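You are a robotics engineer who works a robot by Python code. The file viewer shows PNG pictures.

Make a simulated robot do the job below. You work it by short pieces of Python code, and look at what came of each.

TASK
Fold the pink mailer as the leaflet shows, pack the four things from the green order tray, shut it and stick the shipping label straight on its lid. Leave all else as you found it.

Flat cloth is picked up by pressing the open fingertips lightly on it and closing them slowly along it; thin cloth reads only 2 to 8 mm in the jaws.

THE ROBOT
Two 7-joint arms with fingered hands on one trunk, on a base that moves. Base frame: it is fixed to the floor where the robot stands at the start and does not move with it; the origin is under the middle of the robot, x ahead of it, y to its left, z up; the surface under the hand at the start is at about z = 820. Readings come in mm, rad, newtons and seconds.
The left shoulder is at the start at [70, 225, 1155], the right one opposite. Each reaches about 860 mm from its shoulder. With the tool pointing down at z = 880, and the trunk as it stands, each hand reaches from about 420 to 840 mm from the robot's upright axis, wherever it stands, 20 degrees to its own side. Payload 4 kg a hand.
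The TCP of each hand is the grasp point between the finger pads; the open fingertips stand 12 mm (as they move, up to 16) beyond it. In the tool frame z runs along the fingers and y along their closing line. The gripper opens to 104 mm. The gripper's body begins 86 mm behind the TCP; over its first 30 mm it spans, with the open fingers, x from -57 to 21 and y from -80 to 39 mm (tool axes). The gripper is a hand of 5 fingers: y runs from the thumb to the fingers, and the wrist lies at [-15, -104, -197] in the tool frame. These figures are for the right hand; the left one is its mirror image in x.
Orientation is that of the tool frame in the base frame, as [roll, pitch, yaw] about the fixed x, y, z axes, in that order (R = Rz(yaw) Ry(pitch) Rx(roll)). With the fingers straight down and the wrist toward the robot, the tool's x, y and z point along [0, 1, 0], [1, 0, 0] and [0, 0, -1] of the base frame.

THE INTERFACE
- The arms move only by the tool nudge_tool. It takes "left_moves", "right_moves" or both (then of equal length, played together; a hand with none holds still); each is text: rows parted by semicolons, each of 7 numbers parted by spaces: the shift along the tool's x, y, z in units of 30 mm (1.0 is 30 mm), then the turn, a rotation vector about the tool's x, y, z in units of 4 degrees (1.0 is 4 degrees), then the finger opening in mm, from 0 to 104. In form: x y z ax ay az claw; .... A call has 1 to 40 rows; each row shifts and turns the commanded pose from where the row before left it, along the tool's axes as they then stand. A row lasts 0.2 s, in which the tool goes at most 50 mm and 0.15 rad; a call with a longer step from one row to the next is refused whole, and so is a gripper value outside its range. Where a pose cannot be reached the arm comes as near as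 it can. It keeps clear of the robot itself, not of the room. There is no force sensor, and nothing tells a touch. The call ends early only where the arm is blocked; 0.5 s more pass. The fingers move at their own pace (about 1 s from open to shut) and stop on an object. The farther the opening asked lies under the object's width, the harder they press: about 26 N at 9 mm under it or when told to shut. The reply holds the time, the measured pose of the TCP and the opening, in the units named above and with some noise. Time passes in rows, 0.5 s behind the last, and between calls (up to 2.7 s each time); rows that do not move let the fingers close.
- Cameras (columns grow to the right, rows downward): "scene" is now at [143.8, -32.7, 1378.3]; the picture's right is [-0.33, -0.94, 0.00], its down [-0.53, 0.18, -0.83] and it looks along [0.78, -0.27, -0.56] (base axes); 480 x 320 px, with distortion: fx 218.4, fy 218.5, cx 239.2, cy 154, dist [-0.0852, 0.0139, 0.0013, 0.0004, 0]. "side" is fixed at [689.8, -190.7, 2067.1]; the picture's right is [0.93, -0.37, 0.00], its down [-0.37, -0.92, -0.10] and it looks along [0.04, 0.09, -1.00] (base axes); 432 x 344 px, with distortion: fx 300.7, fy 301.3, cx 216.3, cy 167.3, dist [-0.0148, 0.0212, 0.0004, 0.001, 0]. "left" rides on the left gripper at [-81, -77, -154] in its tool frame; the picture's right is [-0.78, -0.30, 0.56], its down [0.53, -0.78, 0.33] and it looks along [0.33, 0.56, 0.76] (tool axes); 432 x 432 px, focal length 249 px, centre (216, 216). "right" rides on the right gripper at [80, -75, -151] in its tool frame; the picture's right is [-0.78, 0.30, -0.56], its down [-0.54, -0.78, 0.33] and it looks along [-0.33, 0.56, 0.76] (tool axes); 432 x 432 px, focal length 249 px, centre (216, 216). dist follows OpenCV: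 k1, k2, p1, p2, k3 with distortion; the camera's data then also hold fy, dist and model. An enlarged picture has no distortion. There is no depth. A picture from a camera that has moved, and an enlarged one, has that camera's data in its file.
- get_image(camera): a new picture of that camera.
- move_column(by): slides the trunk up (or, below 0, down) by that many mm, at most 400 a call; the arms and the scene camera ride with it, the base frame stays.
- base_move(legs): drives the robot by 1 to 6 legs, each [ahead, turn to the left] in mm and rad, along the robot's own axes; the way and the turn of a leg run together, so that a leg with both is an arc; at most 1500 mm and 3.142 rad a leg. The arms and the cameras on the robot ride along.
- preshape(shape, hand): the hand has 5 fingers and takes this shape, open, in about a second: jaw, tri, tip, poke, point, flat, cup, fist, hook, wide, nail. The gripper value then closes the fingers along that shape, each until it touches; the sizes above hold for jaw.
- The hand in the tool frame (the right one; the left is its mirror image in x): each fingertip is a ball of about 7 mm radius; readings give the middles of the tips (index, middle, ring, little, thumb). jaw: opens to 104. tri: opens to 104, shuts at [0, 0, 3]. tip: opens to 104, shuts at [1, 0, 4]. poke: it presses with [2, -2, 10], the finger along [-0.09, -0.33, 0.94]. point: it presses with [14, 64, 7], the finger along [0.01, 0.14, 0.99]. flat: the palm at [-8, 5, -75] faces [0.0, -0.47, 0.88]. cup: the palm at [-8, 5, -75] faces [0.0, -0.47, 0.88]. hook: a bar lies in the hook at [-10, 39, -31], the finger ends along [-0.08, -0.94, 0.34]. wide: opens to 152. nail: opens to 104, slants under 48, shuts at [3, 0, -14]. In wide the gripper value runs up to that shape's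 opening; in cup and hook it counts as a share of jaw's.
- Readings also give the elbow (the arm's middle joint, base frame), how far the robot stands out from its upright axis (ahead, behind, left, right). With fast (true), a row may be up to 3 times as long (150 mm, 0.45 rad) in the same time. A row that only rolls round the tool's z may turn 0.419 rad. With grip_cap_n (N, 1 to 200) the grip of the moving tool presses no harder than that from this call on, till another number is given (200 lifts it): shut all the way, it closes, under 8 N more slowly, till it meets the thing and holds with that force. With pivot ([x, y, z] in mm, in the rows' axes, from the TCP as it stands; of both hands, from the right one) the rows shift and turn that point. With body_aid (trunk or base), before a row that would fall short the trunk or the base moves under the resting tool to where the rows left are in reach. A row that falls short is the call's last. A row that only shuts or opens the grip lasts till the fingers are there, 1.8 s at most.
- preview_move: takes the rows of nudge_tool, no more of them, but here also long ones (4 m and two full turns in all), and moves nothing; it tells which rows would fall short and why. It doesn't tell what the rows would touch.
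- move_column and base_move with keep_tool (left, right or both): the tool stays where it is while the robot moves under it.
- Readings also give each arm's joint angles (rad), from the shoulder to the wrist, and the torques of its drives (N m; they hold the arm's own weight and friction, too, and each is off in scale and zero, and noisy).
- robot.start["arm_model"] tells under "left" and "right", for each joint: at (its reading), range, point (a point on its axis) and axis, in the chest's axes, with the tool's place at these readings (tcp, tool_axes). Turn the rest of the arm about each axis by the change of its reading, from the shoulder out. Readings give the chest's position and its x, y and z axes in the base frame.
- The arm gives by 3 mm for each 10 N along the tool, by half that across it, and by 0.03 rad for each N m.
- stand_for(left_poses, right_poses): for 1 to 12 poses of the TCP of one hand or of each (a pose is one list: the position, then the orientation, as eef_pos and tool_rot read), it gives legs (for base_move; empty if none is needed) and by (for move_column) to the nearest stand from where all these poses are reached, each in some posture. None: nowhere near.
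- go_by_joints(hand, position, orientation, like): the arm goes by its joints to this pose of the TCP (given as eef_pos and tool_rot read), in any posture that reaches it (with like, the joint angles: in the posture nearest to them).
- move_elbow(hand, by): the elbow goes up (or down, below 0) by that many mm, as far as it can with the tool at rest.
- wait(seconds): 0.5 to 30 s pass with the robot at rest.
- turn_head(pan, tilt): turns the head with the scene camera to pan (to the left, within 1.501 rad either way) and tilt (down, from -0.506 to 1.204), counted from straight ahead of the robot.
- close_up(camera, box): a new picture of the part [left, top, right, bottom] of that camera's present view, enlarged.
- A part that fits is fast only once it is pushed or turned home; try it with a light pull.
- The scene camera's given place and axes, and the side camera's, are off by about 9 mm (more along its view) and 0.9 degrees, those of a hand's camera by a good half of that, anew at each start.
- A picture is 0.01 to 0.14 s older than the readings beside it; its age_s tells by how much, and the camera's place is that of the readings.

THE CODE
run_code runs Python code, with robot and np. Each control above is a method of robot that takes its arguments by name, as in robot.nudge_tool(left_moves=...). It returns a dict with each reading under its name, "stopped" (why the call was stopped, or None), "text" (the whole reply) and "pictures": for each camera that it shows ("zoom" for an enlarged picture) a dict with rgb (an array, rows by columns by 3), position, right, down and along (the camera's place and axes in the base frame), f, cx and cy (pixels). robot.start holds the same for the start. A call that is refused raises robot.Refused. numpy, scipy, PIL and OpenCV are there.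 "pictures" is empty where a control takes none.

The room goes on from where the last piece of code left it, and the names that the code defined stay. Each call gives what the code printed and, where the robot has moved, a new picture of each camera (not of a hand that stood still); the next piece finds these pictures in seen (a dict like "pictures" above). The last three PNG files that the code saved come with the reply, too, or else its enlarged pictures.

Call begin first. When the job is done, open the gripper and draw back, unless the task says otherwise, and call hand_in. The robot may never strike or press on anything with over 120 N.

Request:
begin()

```text
The code runs in /workdir/runs/start0.
clock: 0.0
left_eef_pos: [489.0, 482.5, 1074.1]
left_tool_rot: [3.14, 0.001, 1.57]
left_opening: 103.7
left_shape: jaw
left_fingertips: [[-5.1, 58.1, 4.0], [11.2, 59.0, 4.4], [28.2, 60.2, 0.3], [42.7, 57.0, -19.0], [-0.5, -58.3, 1.5]]
left_joint angles: [0.588, 1.332, -0.033, 1.787, 1.318, -1.536, 0.218]
left_joint torques: [8.43, 11.44, 7.73, 0.65, -0.12, 0.95, 0.07]
left_elbow: [132.4, 545.9, 1102.0]
right_eef_pos: [293.0, -534.8, 1033.7]
right_tool_rot: [3.141, 0.0, 1.57]
right_opening: 103.4
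right_shape: jaw
right_fingertips: [[6.2, 57.7, 3.3], [-11.0, 59.3, 4.3], [-27.5, 58.8, 0.4], [-43.0, 57.2, -18.6], [0.2, -58.7, 1.9]]
right_joint angles: [-0.745, 0.967, 1.45, 2.098, 1.497, -1.646, -0.073]
right_joint torques: [0.38, 10.44, 5.83, 1.6, 0.17, 0.65, -0.04]
right_elbow: [-45.5, -506.1, 1028.0]
trunk travel left (down, up): [-650.0, 290.0]
robot x, y, heading: [0.3, 0.2, 0.002]
stands out: [565.0, 270.0, 612.0, 598.0]
chest position: [0.1, -0.3, 1154.6]
chest axes: [[1.0, 0.0, -0.0001], [0.0, 1.0, 0.0], [0.0001, 0.0, 1.0]]
head pan, tilt: [-0.337, 0.592]
at 0 s; pictures: scene, right, left, side
```

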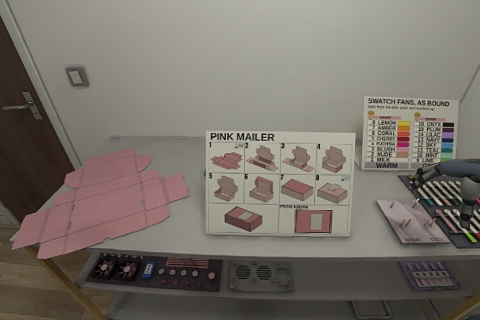

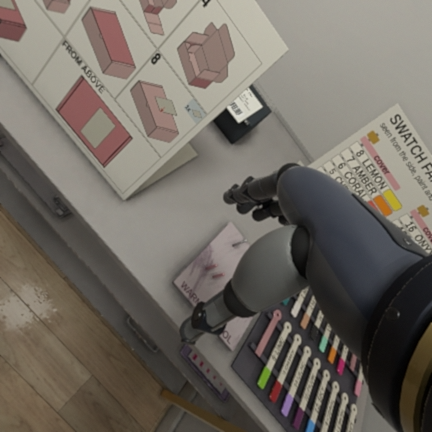

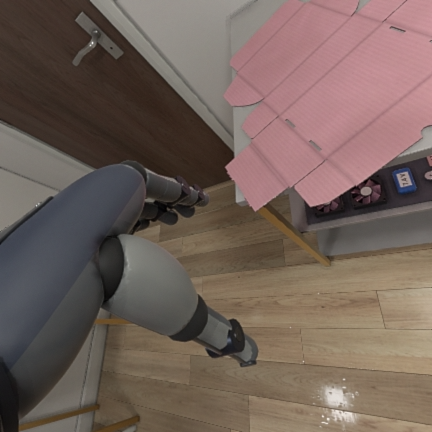

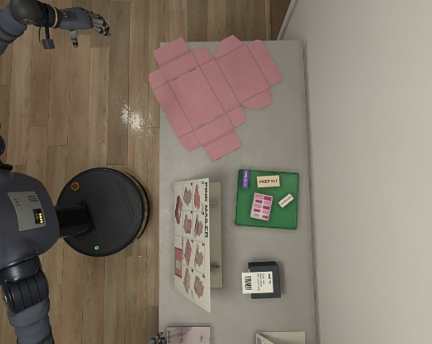

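```python
from PIL import Image
import json
print(robot.start.keys())
print(robot.start['text'] if 'text' in robot.start else '')
r=robot.close_up(camera='scene',box=[195,120,365,245])
print(r['text'])
Image.fromarray(r['pictures']['zoom']['rgb']).save('leaf.png')
print(r['pictures']['zoom']['rgb'].shape)
print({k:v for k,v in r['pictures']['zoom'].items() if k!='rgb'})
print(robot.start['arm_model'])
```

```text
dict_keys(['stopped', 'text', 'clock', 'left_eef_pos', 'left_tool_rot', 'left_opening', 'left_shape', 'left_fingertips', 'left_joint angles', 'left_joint torques', 'left_elbow', 'right_eef_pos', 'right_tool_rot', 'right_opening', 'right_shape', 'right_fingertips', 'right_joint angles', 'right_joint torques', 'right_elbow', 'trunk travel left (down, up)', 'robot x, y, heading', 'stands out', 'chest position', 'chest axes', 'head pan, tilt', 'pictures', 'arm_model'])
clock: 0.0
left_eef_pos: [489.0, 482.5, 1074.1]
left_tool_rot: [3.14, 0.001, 1.57]
left_opening: 103.7
left_shape: jaw
left_fingertips: [[-5.1, 58.1, 4.0], [11.2, 59.0, 4.4], [28.2, 60.2, 0.3], [42.7, 57.0, -19.0], [-0.5, -58.3, 1.5]]
left_joint angles: [0.588, 1.332, -0.033, 1.787, 1.318, -1.536, 0.218]
left_joint torques: [8.43, 11.44, 7.73, 0.65, -0.12, 0.95, 0.07]
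left_elbow: [132.4, 545.9, 1102.0]
right_eef_pos: [293.0, -534.8, 1033.7]
right_tool_rot: [3.141, 0.0, 1.57]
right_opening: 103.4
right_shape: jaw
right_fingertips: [[6.2, 57.7, 3.3], [-11.0, 59.3, 4.3], [-27.5, 58.8, 0.4], [-43.0, 57.2, -18.6], [0.2, -58.7, 1.9]]
right_joint angles: [-0.745, 0.967, 1.45, 2.098, 1.497, -1.646, -0.073]
right_joint torques: [0.38, 10.44, 5.83, 1.6, 0.17, 0.65, -0.04]
right_elbow: [-45.5, -506.1, 1028.0]
trunk travel left (down, up): [-650.0, 290.0]
robot x, y, heading: [0.3, 0.2, 0.002]
stands out: [565.0, 270.0, 612.0, 598.0]
chest position: [0.1, -0.3, 1154.6]
chest axes: [[1.0, 0.0, -0.0001], [0.0, 1.0, 0.0], [0.0001, 0.0, 1.0]]
head pan, tilt: [-0.337, 0.592]
2.46 times; it has an f, cx and cy of its own
(320, 480, 3)
{'position': array([ 143.8,  -32.7, 1378.3]), 'right': array([-0.3299, -0.944 ,  0.    ]), 'down': array([-0.5267,  0.184 , -0.8299]), 'along': array([ 0.7834, -0.2738, -0.558 ]), 'f': 538.1, 'cx': 133.7, 'cy': 86.6, 'age_s': 0.118}
{'left': {'at': [0.58818, 1.33169, -0.03229, 1.78792, 1.31807, -1.53502, 0.21886], 'range': [[-1.15192, 2.96706], [-0.40143, 2.56563], [-2.56563, 2.56563], [0.03491, 2.51327], [-2.86234, 2.86234], [-2.00713, 2.00713], [-3.00197, 3.00197]], 'point': [[69.9, 155.0, 0.1], [69.9, 225.0, 0.1], [82.9, 321.2, -19.4], [130.2, 545.5, -54.4], [215.9, 542.9, -0.5], [384.7, 497.2, 117.2], [417.8, 497.2, 73.3]], 'axis': [[0.0, -1.0, 0.0], [0.8319, 0.0, 0.555], [-0.1314, -0.9716, 0.197], [0.5121, -0.2367, -0.8257], [-0.8006, 0.2167, -0.5586], [-0.1732, -0.9762, -0.1305], [-0.6019, 0.0, 0.7986]], 'slides': [False, False, False, False, False, False, False], 'tcp': [489.1, 482.2, -80.0], 'tool_axes': [[-0.0003, 1.0, -0.0002], [1.0, 0.0003, 0.0], [0.0, -0.0002, -1.0]]}, 'right': {'at': [-0.74578, 0.96691, 1.45089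, 2.09858, 1.49732, -1.64602, -0.07295], 'range': [[-1.15192, 2.96706], [-0.40143, 2.56563], [-2.56563, 2.56563], [0.03491, 2.51327], [-2.86234, 2.86234], [-2.00713, 2.00713], [-3.00197, 3.00197]], 'point': [[69.9, -155.0, 0.1], [69.9, -225.0, 0.1], [31.8, -306.5, -41.2], [-44.4, -507.9, -127.2], [29.7, -535.0, -63.8], [187.6, -550.3, 75.0], [220.7, -550.3, 31.1]], 'axis': [[0.0, -1.0, 0.0], [-0.7346, 0.0, 0.6785], [-0.3853, -0.8231, -0.4171], [-0.6625, -0.0679, 0.746], [0.749, -0.0725, 0.6586], [-0.058, -0.9974, -0.0438], [0.6019, 0.0001, -0.7986]], 'slides': [False, False, False, False, False, False, False], 'tcp': [292.0, -535.3, -122.2], 'tool_axes': [[-0.0003, 1.0, -0.0001], [1.0, 0.0003, 0.0], [0.0, -0.0001, -1.0]]}}
at 0 s; pictures: leaf.png
```

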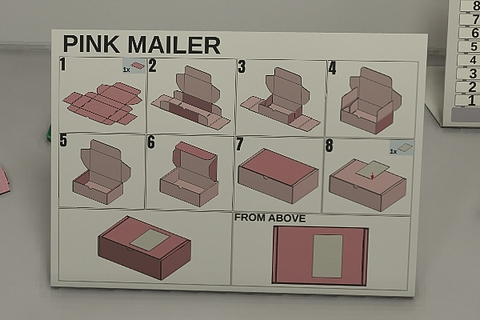

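```python
def zoom(cam,box,name=None,scale=1):
    r=robot.close_up(camera=cam,box=box)
    p=r['pictures']['zoom']
    if name:
        im=Image.fromarray(p['rgb'])
        if scale!=1: im=im.resize((int(im.width*scale),int(im.height*scale)),Image.LANCZOS)
        im.save(name)
    return p
a=zoom('scene',[205,137,285,177],'z1.png',2)
b=zoom('scene',[275,137,355,177],'z2.png',2)
c=zoom('scene',[205,168,285,208],'z3.png',2)
```

```text
at 0 s; pictures: z1.png, z2.png, z3.png
```

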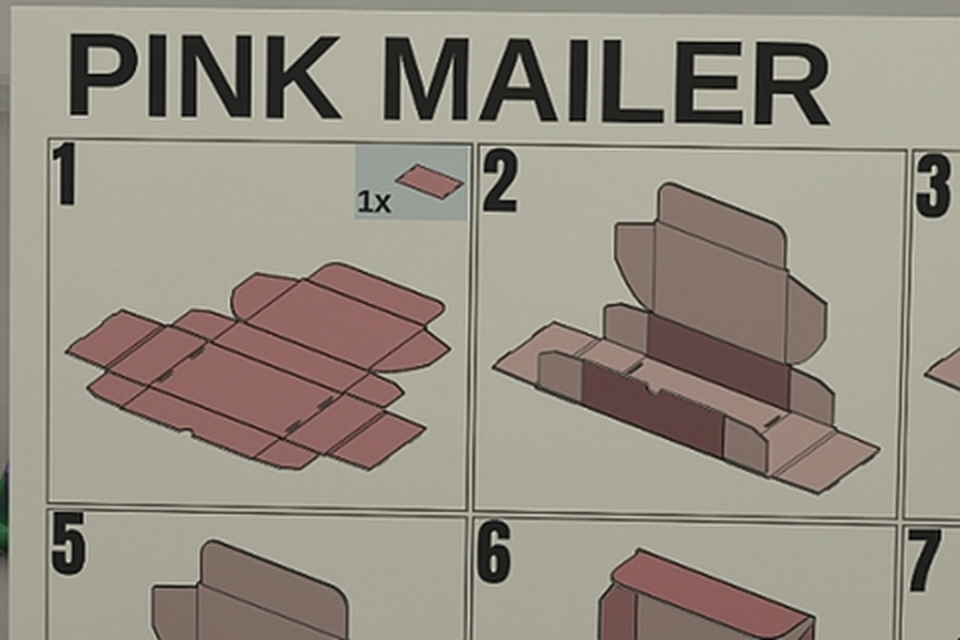

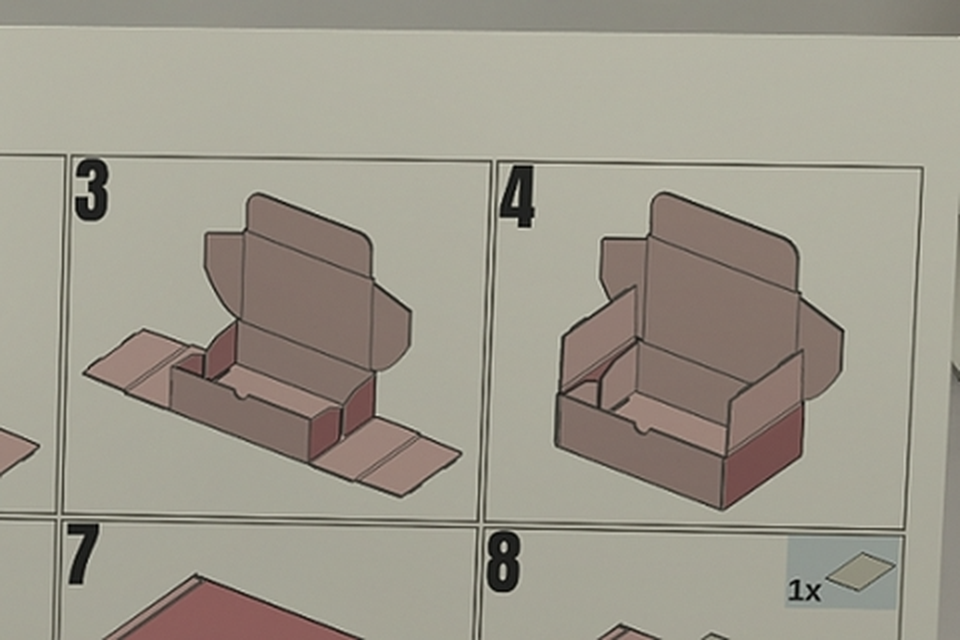

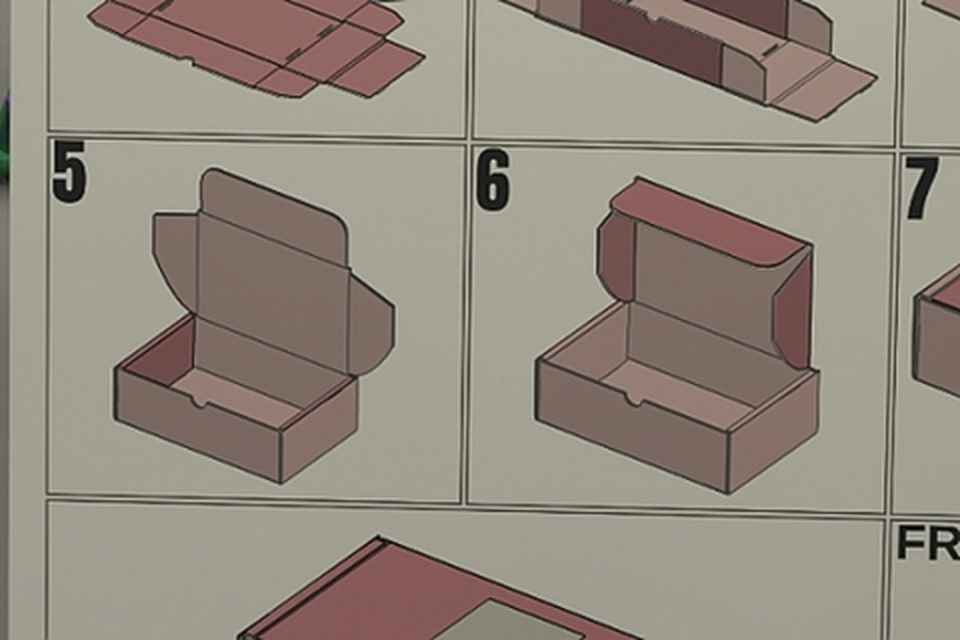

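```python
a=zoom('scene',[275,168,355,208],'z1.png',2)
b=zoom('scene',[205,195,355,240],'z2.png',2)
c=zoom('side',[140,25,300,170],'z3.png',2)
```

```text
at 0 s; pictures: z1.png, z2.png, z3.png
```

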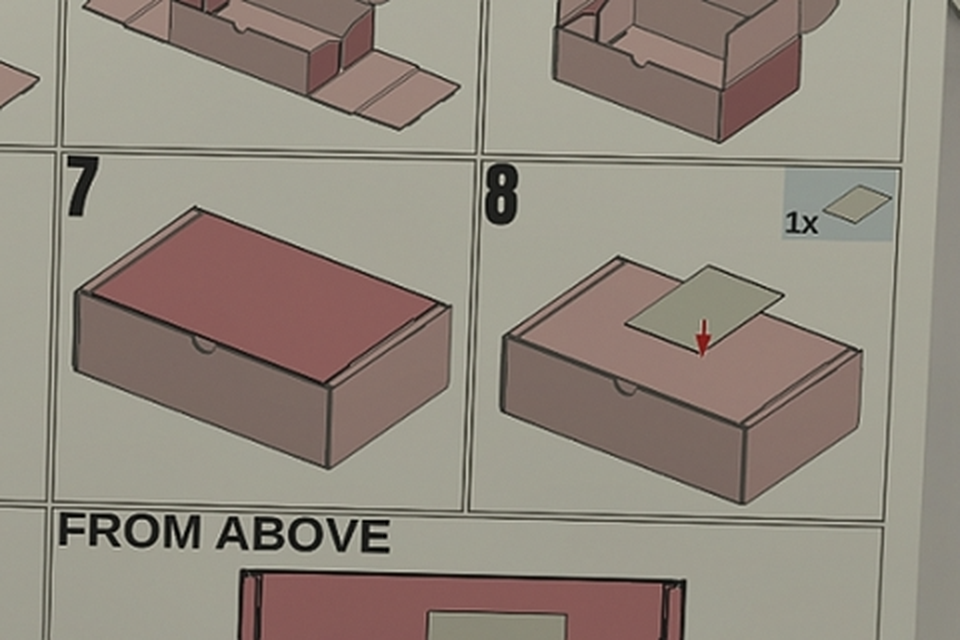

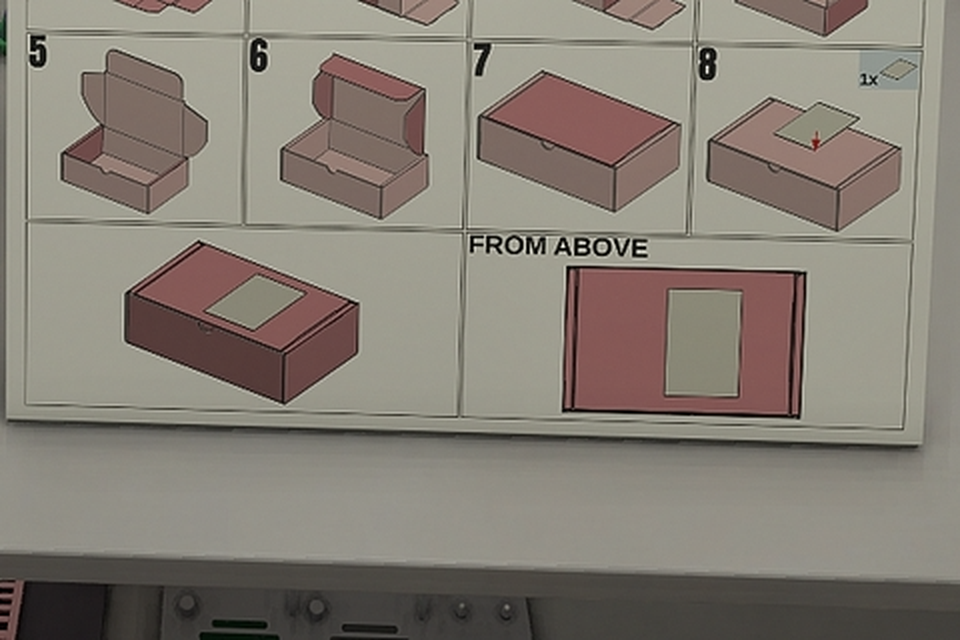

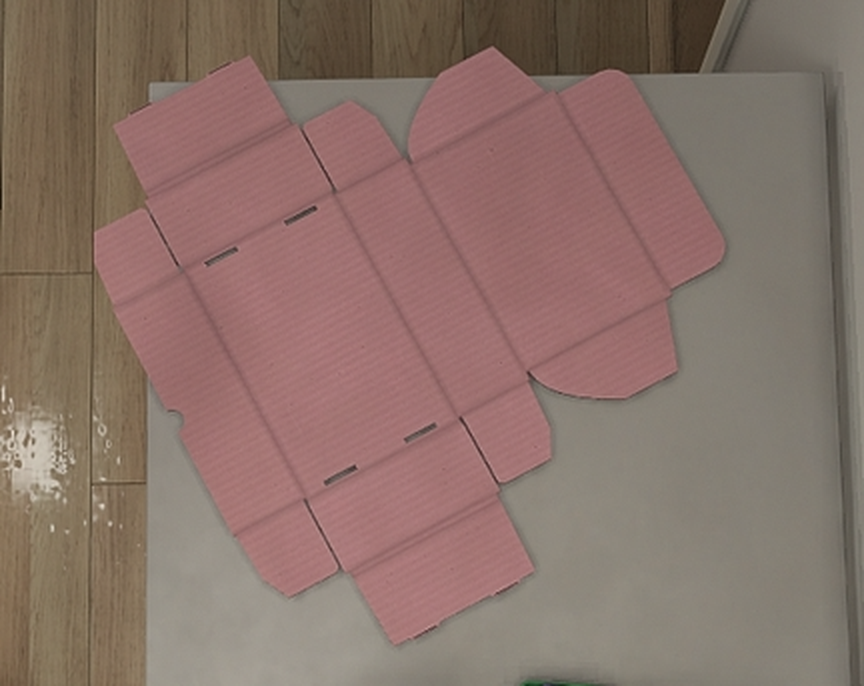

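```python
a=zoom('side',[228,162,306,234],'z1.png',2)
b=zoom('side',[228,250,300,310],'z2.png',2)
c=zoom('side',[140,20,340,340],'z3.png',2)
```

```text
at 0 s; pictures: z1.png, z2.png, z3.png
```

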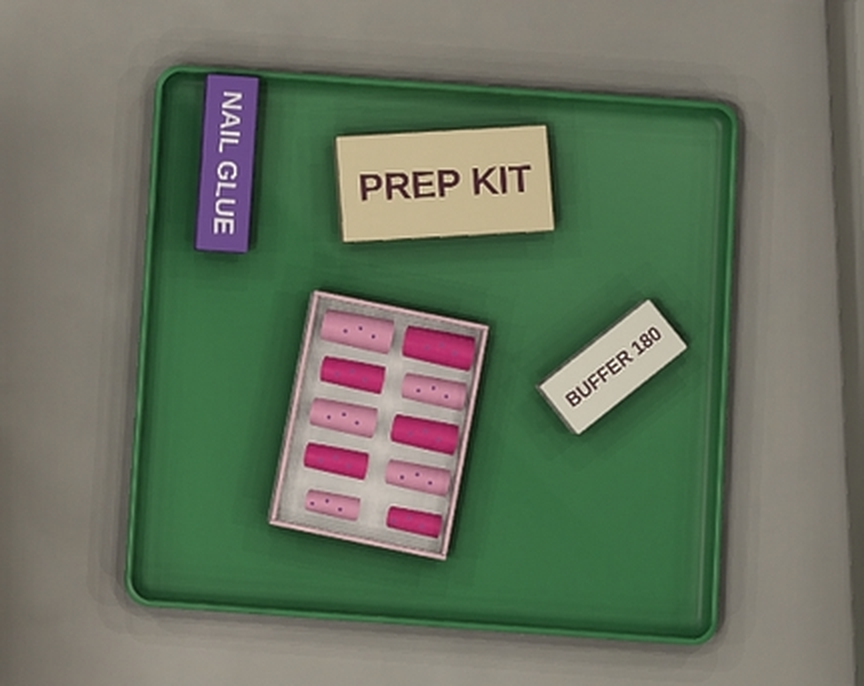

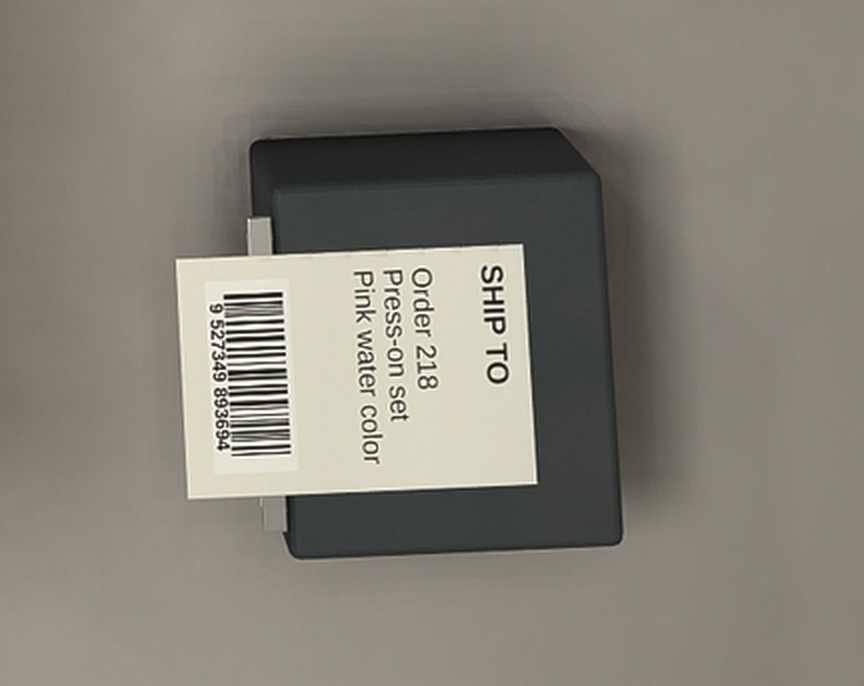

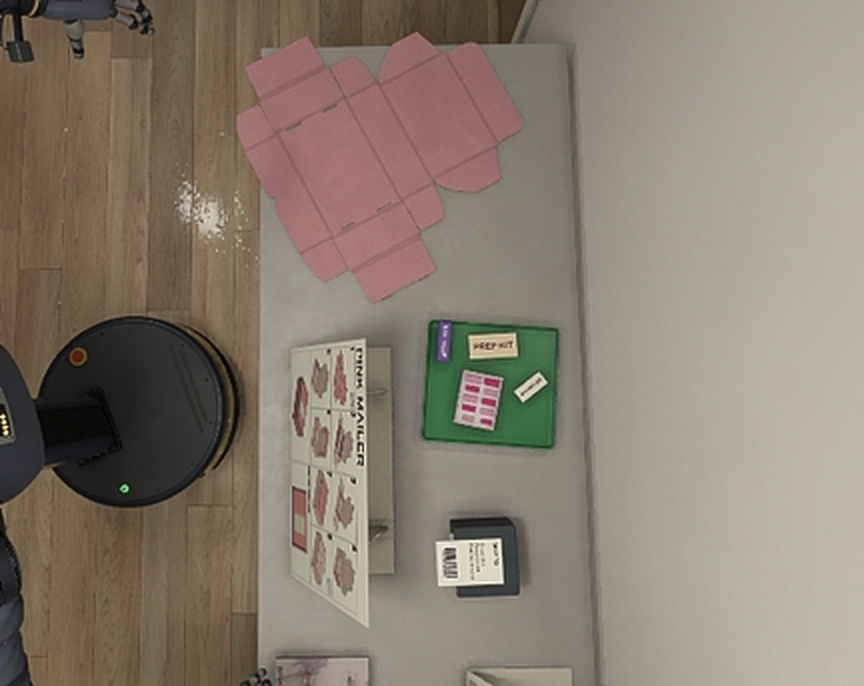

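```python
import cv2
from scipy.spatial.transform import Rotation as Rot
from PIL import ImageDraw
np.set_printoptions(precision=1,suppress=True,linewidth=160)
for k,p in robot.start['pictures'].items():
    print(k,{a:b for a,b in p.items() if a!='rgb'})
def Kmat(p):
    return np.array([[p['f'],0,p['cx']],[0,p.get('fy',p['f']),p['cy']],[0,0,1.]])
def Rcam(p): return np.array([p['right'],p['down'],p['along']],float) # world->cam
def distc(p): return np.array(p['dist'],float) if 'dist' in p and p['dist'] is not None else np.zeros(5)
def ray(p,u,v):
    n=cv2.undistortPoints(np.array([[[u,v]]],float),Kmat(p),distc(p))[0,0]
    d=Rcam(p).T@np.array([n[0],n[1],1.]); return np.array(p['position'],float),d/np.linalg.norm(d)
def onz(p,u,v,z):
    o,d=ray(p,u,v); return o+d*(z-o[2])/d[2]
def proj(p,P):
    P=np.atleast_2d(np.array(P,float)); c=(P-np.array(p['position']))@Rcam(p).T
    x=c[:,0]/c[:,2]; y=c[:,1]/c[:,2]; k=distc(p); r2=x*x+y*y
    rad=1+k[0]*r2+k[1]*r2**2+k[4]*r2**3
    xd=x*rad+2*k[2]*x*y+k[3]*(r2+2*x*x); yd=y*rad+k[2]*(r2+2*y*y)+2*k[3]*x*y
    K=Kmat(p); out=np.stack([K[0,0]*xd+K[0,2],K[1,1]*yd+K[1,2]],1)
    out[c[:,2]<=0]=-1e4
    return out
def ortho(p,x0,x1,y0,y1,z,s=1.0,grid=50,name=None):
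    # image: up = +x, left = +y
    H=int((x1-x0)*s); W=int((y1-y0)*s)
    xs=x1-(np.arange(H)+.5)/s; ys=y1-(np.arange(W)+.5)/s
    X,Y=np.meshgrid(xs,ys,indexing='ij')
    uv=proj(p,np.stack([X.ravel(),Y.ravel(),np.full(X.size,z)],1)).reshape(H,W,2).astype(np.float32)
    im=cv2.remap(p['rgb'],uv[...,0],uv[...,1],cv2.INTER_CUBIC)
    I=Image.fromarray(im)
    if grid:
        d=ImageDraw.Draw(I,'RGBA')
        for x in np.arange(np.ceil(x0/grid)*grid,x1,grid):
            d.line([(0,(x1-x)*s),(W,(x1-x)*s)],fill=(0,255,255,70)); d.text((2,(x1-x)*s),f'{x:.0f}',fill=(255,255,0))
        for y in np.arange(np.ceil(y0/grid)*grid,y1,grid):
            d.line([((y1-y)*s,0),((y1-y)*s,H)],fill=(0,255,255,70)); d.text(((y1-y)*s+2,2),f'{y:.0f}',fill=(255,255,0))
    if name: I.save(name)
    return I
S0=robot.start['pictures']
ortho(S0['side'],200,1300,-900,600,820,0.7,100,'o1.png')
ortho(S0['scene'],200,1300,-900,600,820,0.7,100,'o2.png')
```

```text
scene {'position': array([ 143.8,  -32.7, 1378.3]), 'right': array([-0.3, -0.9,  0. ]), 'down': array([-0.5,  0.2, -0.8]), 'along': array([ 0.8, -0.3, -0.6]), 'f': 218.4, 'cx': 239.2, 'cy': 154.0, 'fy': 218.5, 'dist': array([-0.1,  0. ,  0. ,  0. ,  0. ]), 'model': 'radial', 'age_s': 0.118}
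right {'position': array([ 218. , -454.8, 1184.4]), 'right': array([ 0.3, -0.8,  0.6]), 'down': array([-0.8, -0.5, -0.3]), 'along': array([ 0.6, -0.3, -0.8]), 'f': 249.3, 'cx': 216.0, 'cy': 216.0, 'age_s': 0.114}
left {'position': array([ 411.7,  400.7, 1229.7]), 'right': array([-0.3, -0.8, -0.6]), 'down': array([-0.8,  0.5, -0.3]), 'along': array([ 0.6,  0.3, -0.8]), 'f': 249.3, 'cx': 216.0, 'cy': 216.0, 'age_s': 0.101}
side {'position': array([ 689.8, -190.7, 2067.1]), 'right': array([ 0.9, -0.4,  0. ]), 'down': array([-0.4, -0.9, -0.1]), 'along': array([ 0. ,  0.1, -1. ]), 'f': 300.7, 'cx': 216.3, 'cy': 167.3, 'fy': 301.3, 'dist': array([-0.,  0.,  0.,  0.,  0.]), 'model': 'radial', 'age_s': 0.115}
at 0 s; pictures: o1.png, o2.png
```

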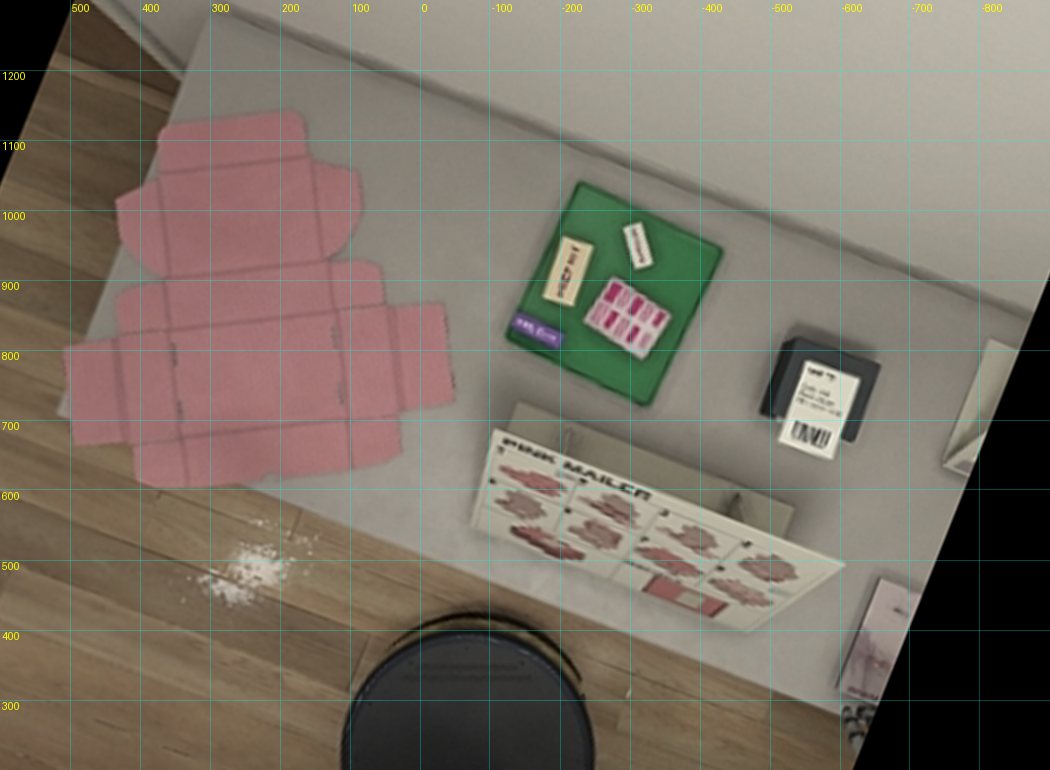

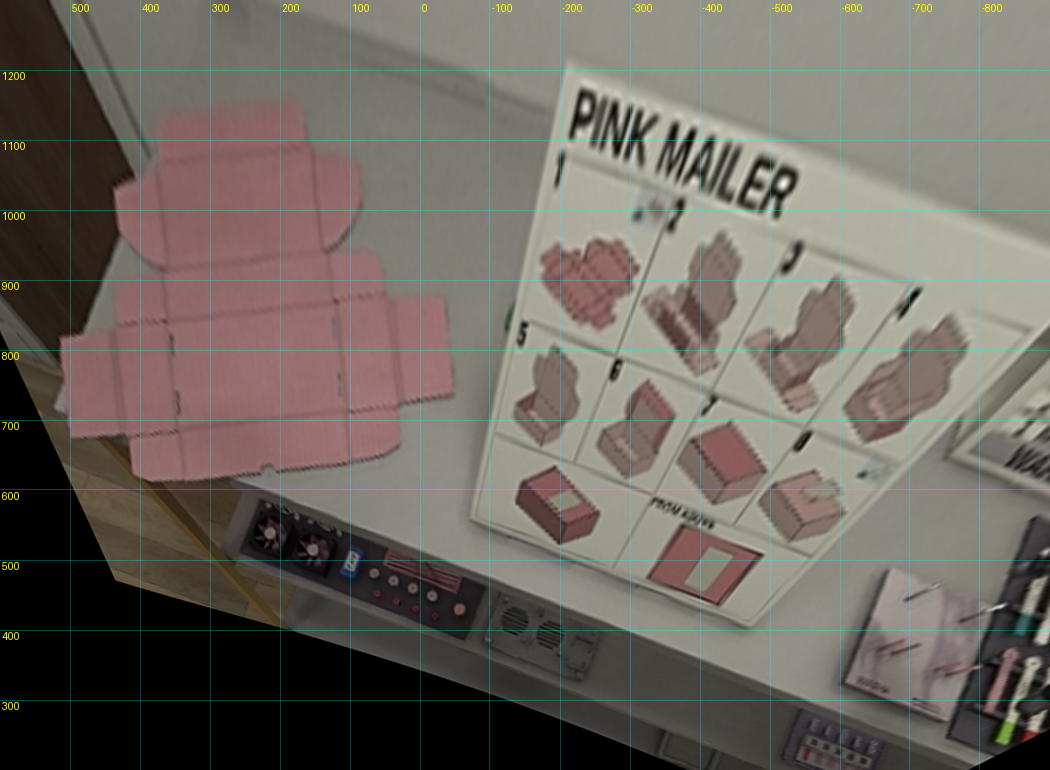

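```python
ims=[]
for pan,tilt in [(0.35,0.6),(1.2,0.6),(-1.2,0.6),(0.3,1.0)]:
    r=robot.turn_head(pan=pan,tilt=tilt)
    ims.append(r['pictures']['scene']['rgb'])
    print(list(r['pictures'].keys()), r['clock'])
Image.fromarray(np.vstack([np.hstack(ims[:2]),np.hstack(ims[2:])])).save('look.png')
r=robot.turn_head(pan=0.3,tilt=0.65)
a=zoom('scene',[150,70,330,220],'z1.png',2)
```

```text
Traceback (most recent call last):
  File "code6", line 5, in <module>
    ims.append(r['pictures']['scene']['rgb'])
               ~~~~~~~~~~~~~^^^^^^^^^
KeyError: 'scene'
at 1 s; pictures: scene, side
```

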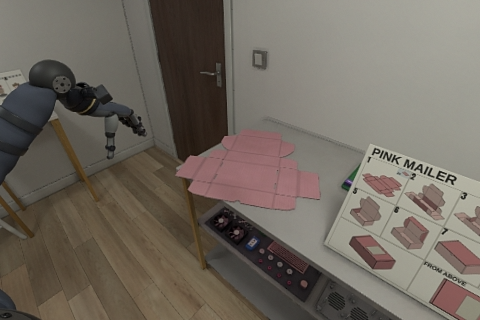

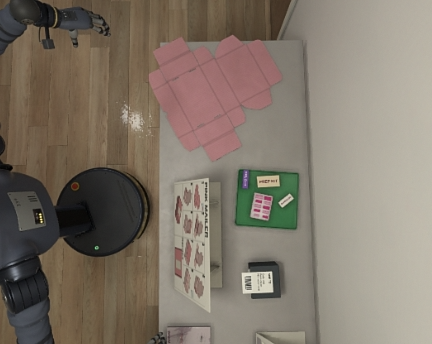

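```python
def img(cam): return robot.get_image(camera=cam)['pictures'][cam]
a=zoom('scene',[170,115,330,222],'z1.png',2)
ims=[]
for pan,tilt in [(0.9,0.6),(1.5,0.6),(-1.2,0.6),(0.5,1.1)]:
    r=robot.turn_head(pan=pan,tilt=tilt)
    ims.append(img('scene')['rgb'])
Image.fromarray(np.vstack([np.hstack(ims[:2]),np.hstack(ims[2:])])).save('look.png')
r=robot.turn_head(pan=0.3,tilt=0.65)
print(r['text'])
```

```text
clock: 10.5
left_eef_pos: [489.0, 482.5, 1074.1]
left_tool_rot: [3.14, 0.001, 1.57]
left_opening: 103.7
left_shape: jaw
left_fingertips: [[-5.1, 58.1, 4.0], [11.2, 59.0, 4.4], [28.2, 60.2, 0.3], [42.7, 57.0, -19.0], [-0.5, -58.3, 1.5]]
left_joint angles: [0.588, 1.332, -0.033, 1.787, 1.318, -1.536, 0.218]
left_joint torques: [8.45, 11.6, 7.81, 0.57, -0.1, 0.95, 0.05]
left_elbow: [132.4, 545.9, 1102.0]
right_eef_pos: [293.0, -534.8, 1033.7]
right_tool_rot: [3.141, 0.0, 1.57]
right_opening: 103.4
right_shape: jaw
right_fingertips: [[6.2, 57.7, 3.3], [-11.0, 59.3, 4.3], [-27.5, 58.8, 0.4], [-43.0, 57.2, -18.6], [0.2, -58.7, 1.9]]
right_joint angles: [-0.745, 0.967, 1.45, 2.098, 1.497, -1.646, -0.073]
right_joint torques: [0.36, 10.47, 5.78, 1.56, 0.16, 0.64, -0.03]
right_elbow: [-45.5, -506.1, 1028.0]
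trunk travel left (down, up): [-650.0, 290.0]
robot x, y, heading: [0.3, 0.2, 0.002]
stands out: [565.0, 270.0, 612.0, 598.0]
chest position: [0.1, -0.3, 1154.6]
chest axes: [[1.0, 0.0, -0.0001], [0.0, 1.0, 0.0], [0.0001, 0.0, 1.0]]
head pan, tilt: [0.302, 0.651]
at 10 s; pictures: scene, side, z1.png, look.png
```

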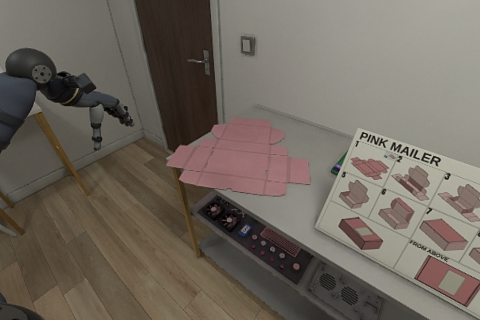

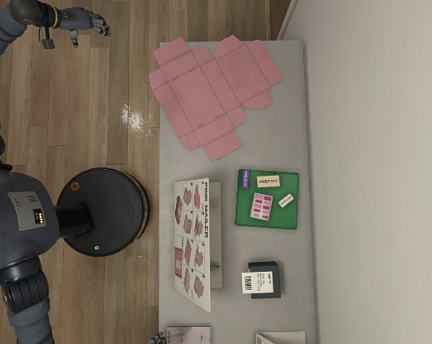

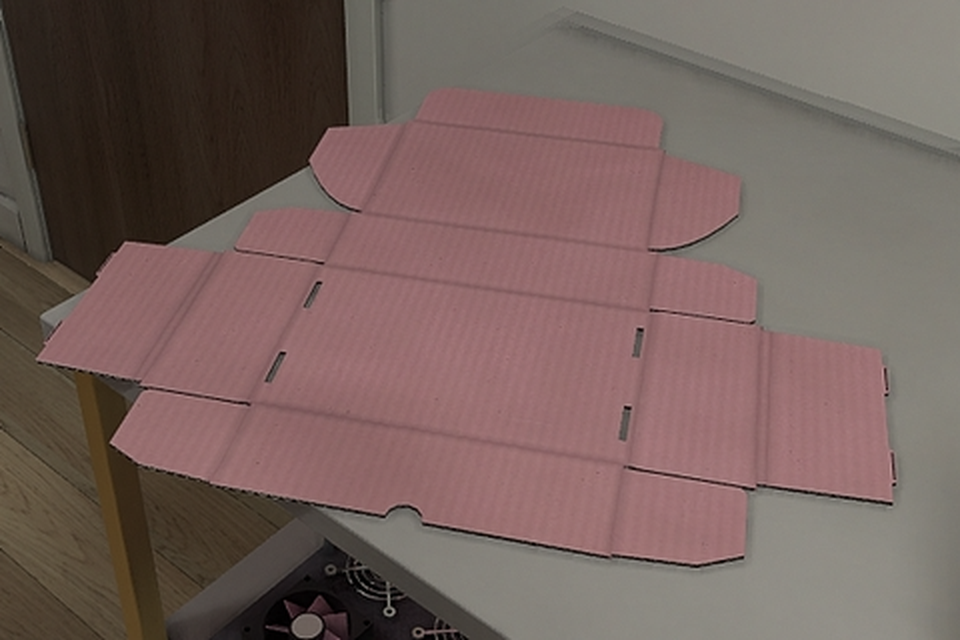

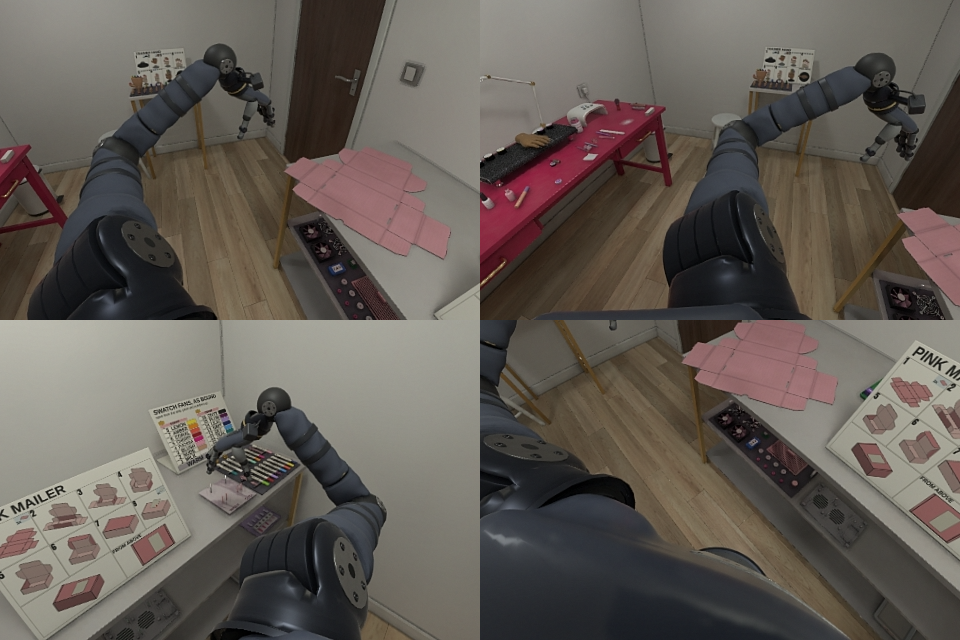

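```python
pS=zoom('side',[140,25,300,170])
print({k:v for k,v in pS.items() if k!='rgb'})
def z2(u,v,z=823): return onz(pS,u/2,v/2,z)
pts={'tabFL':(150,83),'tabF2':(148,680),'tabBL':(822,73),'tabB2':(845,680),
'baseFL':(180,266),'baseBL':(333,192),'baseBR':(461,416),'baseFR':(305,499),
'frontTL':(114,305),'frontTR':(236,536),'backTL':(409,160),'backTR':(530,373),'lidL':(558,93),'lidR':(670,291),
'sideL_f':(148,207),'sideL_b':(301,126),'innerL_f':(114,124),'innerL_b':(251,56),'sideR_f':(341,571),'sideR_b':(498,492),'innerR_f':(396,645),'innerR_b':(534,573)}
W={k:z2(*v) for k,v in pts.items()}
for k,v in W.items(): print(k,v)
def d(a,b): return np.linalg.norm(W[a]-W[b])
print('base L',d('baseFL','baseFR'),d('baseBL','baseBR'),'W',d('baseFL','baseBL'),d('baseFR','baseBR'))
print('front h',d('baseFL','frontTL'),d('baseFR','frontTR'),'back',d('baseBL','backTL'),d('baseBR','backTR'),'lid',d('backTL','lidL'),d('backTR','lidR'),d('lidL','lidR'))
e=W['tabFL']-W['tabF2']; print('edge angle',np.degrees(np.arctan2(e[1],e[0])))
e=W['baseFL']-W['baseFR']; print('blank angle',np.degrees(np.arctan2(e[1],e[0])))
def tri(rays):
    A=np.zeros((3,3));b=np.zeros(3)
    for o,dd in rays:
        M=np.eye(3)-np.outer(dd,dd);A+=M;b+=M@o
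    X=np.linalg.solve(A,b)
    return X,[np.linalg.norm(np.cross(X-o,dd)) for o,dd in rays]
print('leaf TL',tri([ray(S0['scene'],205.5,130.5),ray(S0['side'],209.5,178.5)]))
print('leaf TR',tri([ray(S0['scene'],356,133),ray(S0['side'],211,312)]))
print('leaf BL',tri([ray(S0['scene'],205.5,234),ray(S0['side'],174.5,182)]))
print('leaf BR',tri([ray(S0['scene'],349,237),ray(S0['side'],173.5,288)]))
```

```text
{'position': array([ 689.8, -190.7, 2067.1]), 'right': array([ 0.9, -0.4,  0. ]), 'down': array([-0.4, -0.9, -0.1]), 'along': array([ 0. ,  0.1, -1. ]), 'f': 710.1, 'cx': 207.4, 'cy': 336.5, 'age_s': 0.112}
tabFL [710.7 514.6 823. ]
tabF2 [514.    1.5 823. ]
tabBL [1286.3  294.6  823. ]
tabB2 [1083.2 -226.3  823. ]
baseFL [674.4 342.5 823. ]
baseBL [828.4 355.8 823. ]
baseBR [858.5 119.3 823. ]
baseFR [701.2 100.9 823. ]
frontTL [606.1 330.7 823. ]
frontTR [632.1  92.5 823. ]
backTL [903.8 358.2 823. ]
backTR [930.8 132.9 823. ]
lidL [1054.2  366.8  823. ]
lidR [1077.   156.3  823. ]
sideL_f [667.1 405.  823. ]
sideL_b [824.2 424.9 823. ]
innerL_f [666.2 490.2 823. ]
innerL_b [806.  504.4 823. ]
sideR_f [707.2  28.6 823. ]
sideR_b [863.2  42.9 823. ]
innerR_f [728.  -50.8 823. ]
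innerR_b [865.3 -36.6 823. ]
base L 243.0975857724197 238.3202111878594 W 154.58726017039854 158.3441760367052
front h 69.29283681729297 69.5867725199617 back 75.46223997069058 73.5914954971092 lid 150.65114050354072 148.02728168232582 211.77895642309954
edge angle 69.02864116437732
blank angle 96.34372140586022
leaf TL (array([ 691.1, -126.4, 1090.2]), [np.float64(3.0929613931996838), np.float64(3.0929613931996287)])
leaf TR (array([ 539.6, -519.6, 1090.8]), [np.float64(1.7106297195565856), np.float64(1.7106297195565714)])
leaf BL (array([551.5, -71.2, 826.3]), [np.float64(1.4818385495884547), np.float64(1.481838549588474)])
leaf BR (array([ 396.2, -464.7,  827.9]), [np.float64(0.9344620073633525), np.float64(0.9344620073635348)])
at 10 s; pictures: 025_zoom.png
```

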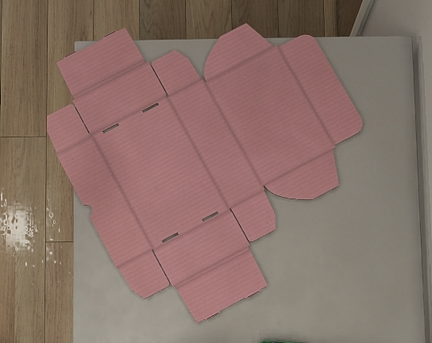

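```python
TH=np.radians(-21.0); T0=np.array([711.,515.,0.])
RT=Rot.from_euler('z',TH).as_matrix()
def t2b(P): return np.asarray(P,float)@RT.T+T0
def b2t(P): return (np.asarray(P,float)-T0)@RT
ST={'last':robot.start}
def upd(r):
    if 'left_eef_pos' in r: ST['last']=r
    return r
def meas(h,r=None):
    r=r or ST['last']
    return np.array(r[h+'_eef_pos'],float),Rot.from_euler('xyz',r[h+'_tool_rot']).as_matrix()
def measT(h,r=None):
    p,R=meas(h,r); return b2t(p),RT.T@R
CMD={}
def sync(h=None):
    for k in ([h] if h else ['left','right']):
        p,R=measT(k); CMD[k]=[p,R,CMD[k][2] if k in CMD else 104.]
sync()
RD=np.array([[0,1,0],[1,0,0],[0,0,-1.]]).T  # fingers down, wrist toward robot (T frame)
def rz(a): return Rot.from_euler('z',a,degrees=True).as_matrix()
def ry(a): return Rot.from_euler('y',a,degrees=True).as_matrix()
def rx(a): return Rot.from_euler('x',a,degrees=True).as_matrix()
def interp(p0,R0,p1,R1,n):
    rv=Rot.from_matrix(R0.T@R1).as_rotvec()
    return [(p0+(p1-p0)*i/n,R0@Rot.from_rotvec(rv*i/n).as_matrix()) for i in range(1,n+1)]
def nsteps(p0,R0,p1,R1,v,w):
    return max(1,int(np.ceil(np.linalg.norm(p1-p0)/v-1e-6)),int(np.ceil(np.degrees(Rot.from_matrix(R0.T@R1).magnitude())/w-1e-6)))
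def rows_from(p,R,path):
    out=[]
    for (q,Q,g) in path:
        d=R.T@(q-p)/30; a=np.degrees(Rot.from_matrix(R.T@Q).as_rotvec())/4
        out.append(' '.join(f'{x:.5f}' for x in [*d,*a])+f' {g:.2f}'); p,R=q,Q
    return '; '.join(out)
AM=robot.start['arm_model']
def fk(h,q):
    m=AM[h]; R=np.eye(3); t=np.zeros(3); pts=[]; axs=[]
    for i in range(7):
        P=np.array(m['point'][i]); a=np.array(m['axis'][i]); a=a/np.linalg.norm(a)
        pts.append(R@P+t); axs.append(R@a)
        Ri=Rot.from_rotvec(a*(q[i]-m['at'][i])).as_matrix()
        t=R@(P-Ri@P)+t; R=R@Ri
    return R@np.array(m['tcp'])+t,R@np.array(m['tool_axes']).T,np.array(pts),np.array(axs)
def chestT(r=None):
    r=r or ST['last']
    return b2t(r['chest position']),RT.T@np.array(r['chest axes']).T
def status(r=None):
    r=r or ST['last']
    print('t',r['clock'],'stopped:',r['stopped'])
    c,C=chestT(r)
    for h in ['left','right']:
        p,R=measT(h,r); e=p-CMD[h][0]; ea=np.degrees(Rot.from_matrix(R@CMD[h][1].T).as_rotvec())
        print(h[0].upper(),p,'err',e,ea,'open',r[h+'_opening'],r[h+'_shape'],'q',np.array2string(np.array(r[h+'_joint angles']),precision=2),'elb',b2t(r[h+'_elbow']).round())
    print('chest',c,'hd %.1f'%np.degrees(np.arctan2(C[1,0],C[0,0])))
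def play(L=None,Rr=None,**kw):
    # L, Rr: lists of (p,R,g) in T frame
    paths={h:P for h,P in (('left',L),('right',Rr)) if P}
    n=max(len(P) for P in paths.values())
    for h in paths: paths[h]=list(paths[h])+[paths[h][-1]]*(n-len(paths[h]))
    for s in range(0,n,40):
        args={h+'_moves':rows_from(CMD[h][0],CMD[h][1],P[s:s+40]) for h,P in paths.items()}
        r=upd(robot.nudge_tool(**args,**kw))
        for h,P in paths.items(): CMD[h]=list(P[min(n,s+40)-1])
        if r['stopped']:
            print('STOPPED',r['stopped']); 
            for h in paths: sync(h)
            return r
    return r
def path(h,wps,v=30,w=6,start=None):
    p,R,g=start or CMD[h]; out=[]
    for wp in wps:
        q=np.array(wp[0],float) if wp[0] is not None else p
        Q=wp[1] if len(wp)>1 and wp[1] is not None else R
        g2=wp[2] if len(wp)>2 and wp[2] is not None else g
        vv=wp[3] if len(wp)>3 else v
        n=nsteps(p,R,q,Q,vv,w)
        out+=[(a,b,g+(g2-g)*(i+1)/n) for i,(a,b) in enumerate(interp(p,R,q,Q,n))]
        p,R,g=q,Q,g2
    return out
def go(h,*wps,v=30,w=6,**kw):
    P=path(h,wps,v,w)
    return play(P if h=='left' else None,P if h=='right' else None,**kw)
def prev(h,P):
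    r=robot.preview_move(**{h+'_moves':rows_from(CMD[h][0],CMD[h][1],P)}); return r['text']
status()
p,R=meas('right')
print(prev('right',path('right',[(b2t([330,-300,1130]),None)])))
r=go('right',(b2t([330,-300,1130]),None))
status(); print(r['text']); print(r['pictures'].keys())
```

```text
t 0.0 stopped: None
L [-195.6 -109.9 1074.1] err [0. 0. 0.] [0. 0. 0.] open 103.7 jaw q [ 0.59  1.33 -0.03  1.79  1.32 -1.54  0.22] elb [-551. -179. 1102.]
R [  -14.  -1129.9  1033.7] err [0. 0. 0.] [0. 0. 0.] open 103.4 jaw q [-0.74  0.97  1.45  2.1   1.5  -1.65 -0.07] elb [ -340. -1224.  1028.]
chest [-479.  -735.8 1154.6] hd 21.0
every row is in reach
right fingertips at the last pose, as now bent (base frame): [[387.0, -294.0, 1126.0], [388.0, -311.0, 1125.0], [388.0, -328.0, 1129.0], [386.0, -343.0, 1148.0], [270.0, -300.0, 1127.0]]
t 12.8 stopped: None
L [-195.6 -110.3 1074.3] err [ 0.  -0.4  0.2] [0. 0. 0.] open 103.7 jaw q [ 0.58  1.33 -0.03  1.79  1.32 -1.53  0.22] elb [-551. -179. 1102.]
R [ -65.2 -898.3 1127.6] err [-1.6 -0.9 -2.4] [0. 0. 0.] open 103.4 jaw q [-0.64  1.6   1.48  2.48  1.72 -1.68  0.95] elb [ -198. -1219.  1179.]
chest [-479.  -736.4 1155.1] hd 21.0
clock: 12.8
left_eef_pos: [488.9, 482.1, 1074.3]
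left_tool_rot: [3.14, 0.001, 1.57]
left_opening: 103.7
left_shape: jaw
left_fingertips: [[-5.1, 58.1, 4.0], [11.2, 59.0, 4.4], [28.2, 60.2, 0.3], [42.7, 57.0, -19.0], [-0.5, -58.3, 1.5]]
left_joint angles: [0.585, 1.332, -0.031, 1.789, 1.318, -1.534, 0.218]
left_joint torques: [8.75, 11.08, 7.94, 0.41, -0.16, 0.92, 0.11]
left_elbow: [132.4, 545.9, 1102.0]
right_eef_pos: [328.2, -300.3, 1127.6]
right_tool_rot: [3.141, 0.0, 1.57]
right_opening: 103.4
right_shape: jaw
right_fingertips: [[6.2, 57.7, 3.3], [-11.0, 59.3, 4.3], [-27.5, 58.8, 0.4], [-43.0, 57.2, -18.6], [0.2, -58.7, 1.9]]
right_joint angles: [-0.641, 1.602, 1.475, 2.482, 1.724, -1.679, 0.951]
right_joint torques: [4.08, 8.21, 4.42, -2.96, -0.58, 0.44, -0.08]
right_elbow: [89.1, -551.7, 1178.7]
right joints allow a turn about the tool's z of: [2.269, -3.84]
trunk travel left (down, up): [-650.0, 290.0]
robot x, y, heading: [0.3, 0.2, 0.002]
stands out: [565.0, 270.0, 611.0, 622.0]
chest position: [-0.1, -0.8, 1155.1]
chest axes: [[1.0, 0.0, 0.0001], [0.0, 1.0, 0.0005], [-0.0001, -0.0005, 1.0]]
head pan, tilt: [0.302, 0.651]
dict_keys([])
at 13 s; pictures: scene, right, side
```

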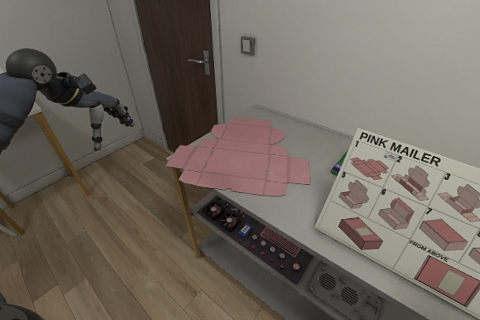

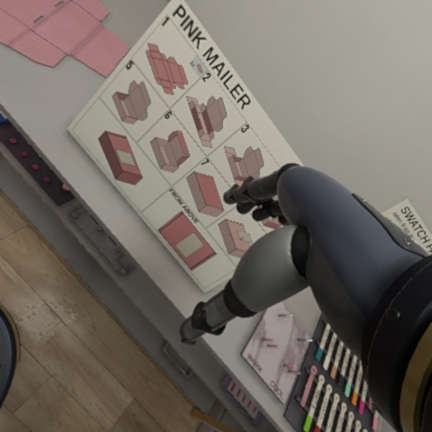

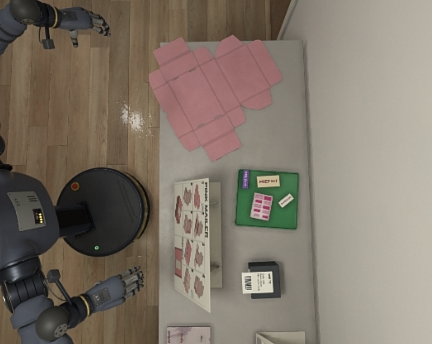

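```python
robot.turn_head(pan=-0.45,tilt=0.8)
p=img('scene')
Image.fromarray(p['rgb']).save('s.png')
c=proj(p,[[460,-360,860]])[0]; print(c)
pl=zoom('scene',[c[0]-45,c[1]-30,c[0]+45,c[1]+30],'z1.png',2)
c=proj(p,[[545,-160,870]])[0]; print(c)
pl2=zoom('scene',[c[0]-45,c[1]-30,c[0]+45,c[1]+30],'z2.png',2)
```

```text
[287.1 165.3]
[215.2 165.8]
at 14 s; pictures: scene, side, s.png, z1.png, z2.png
```

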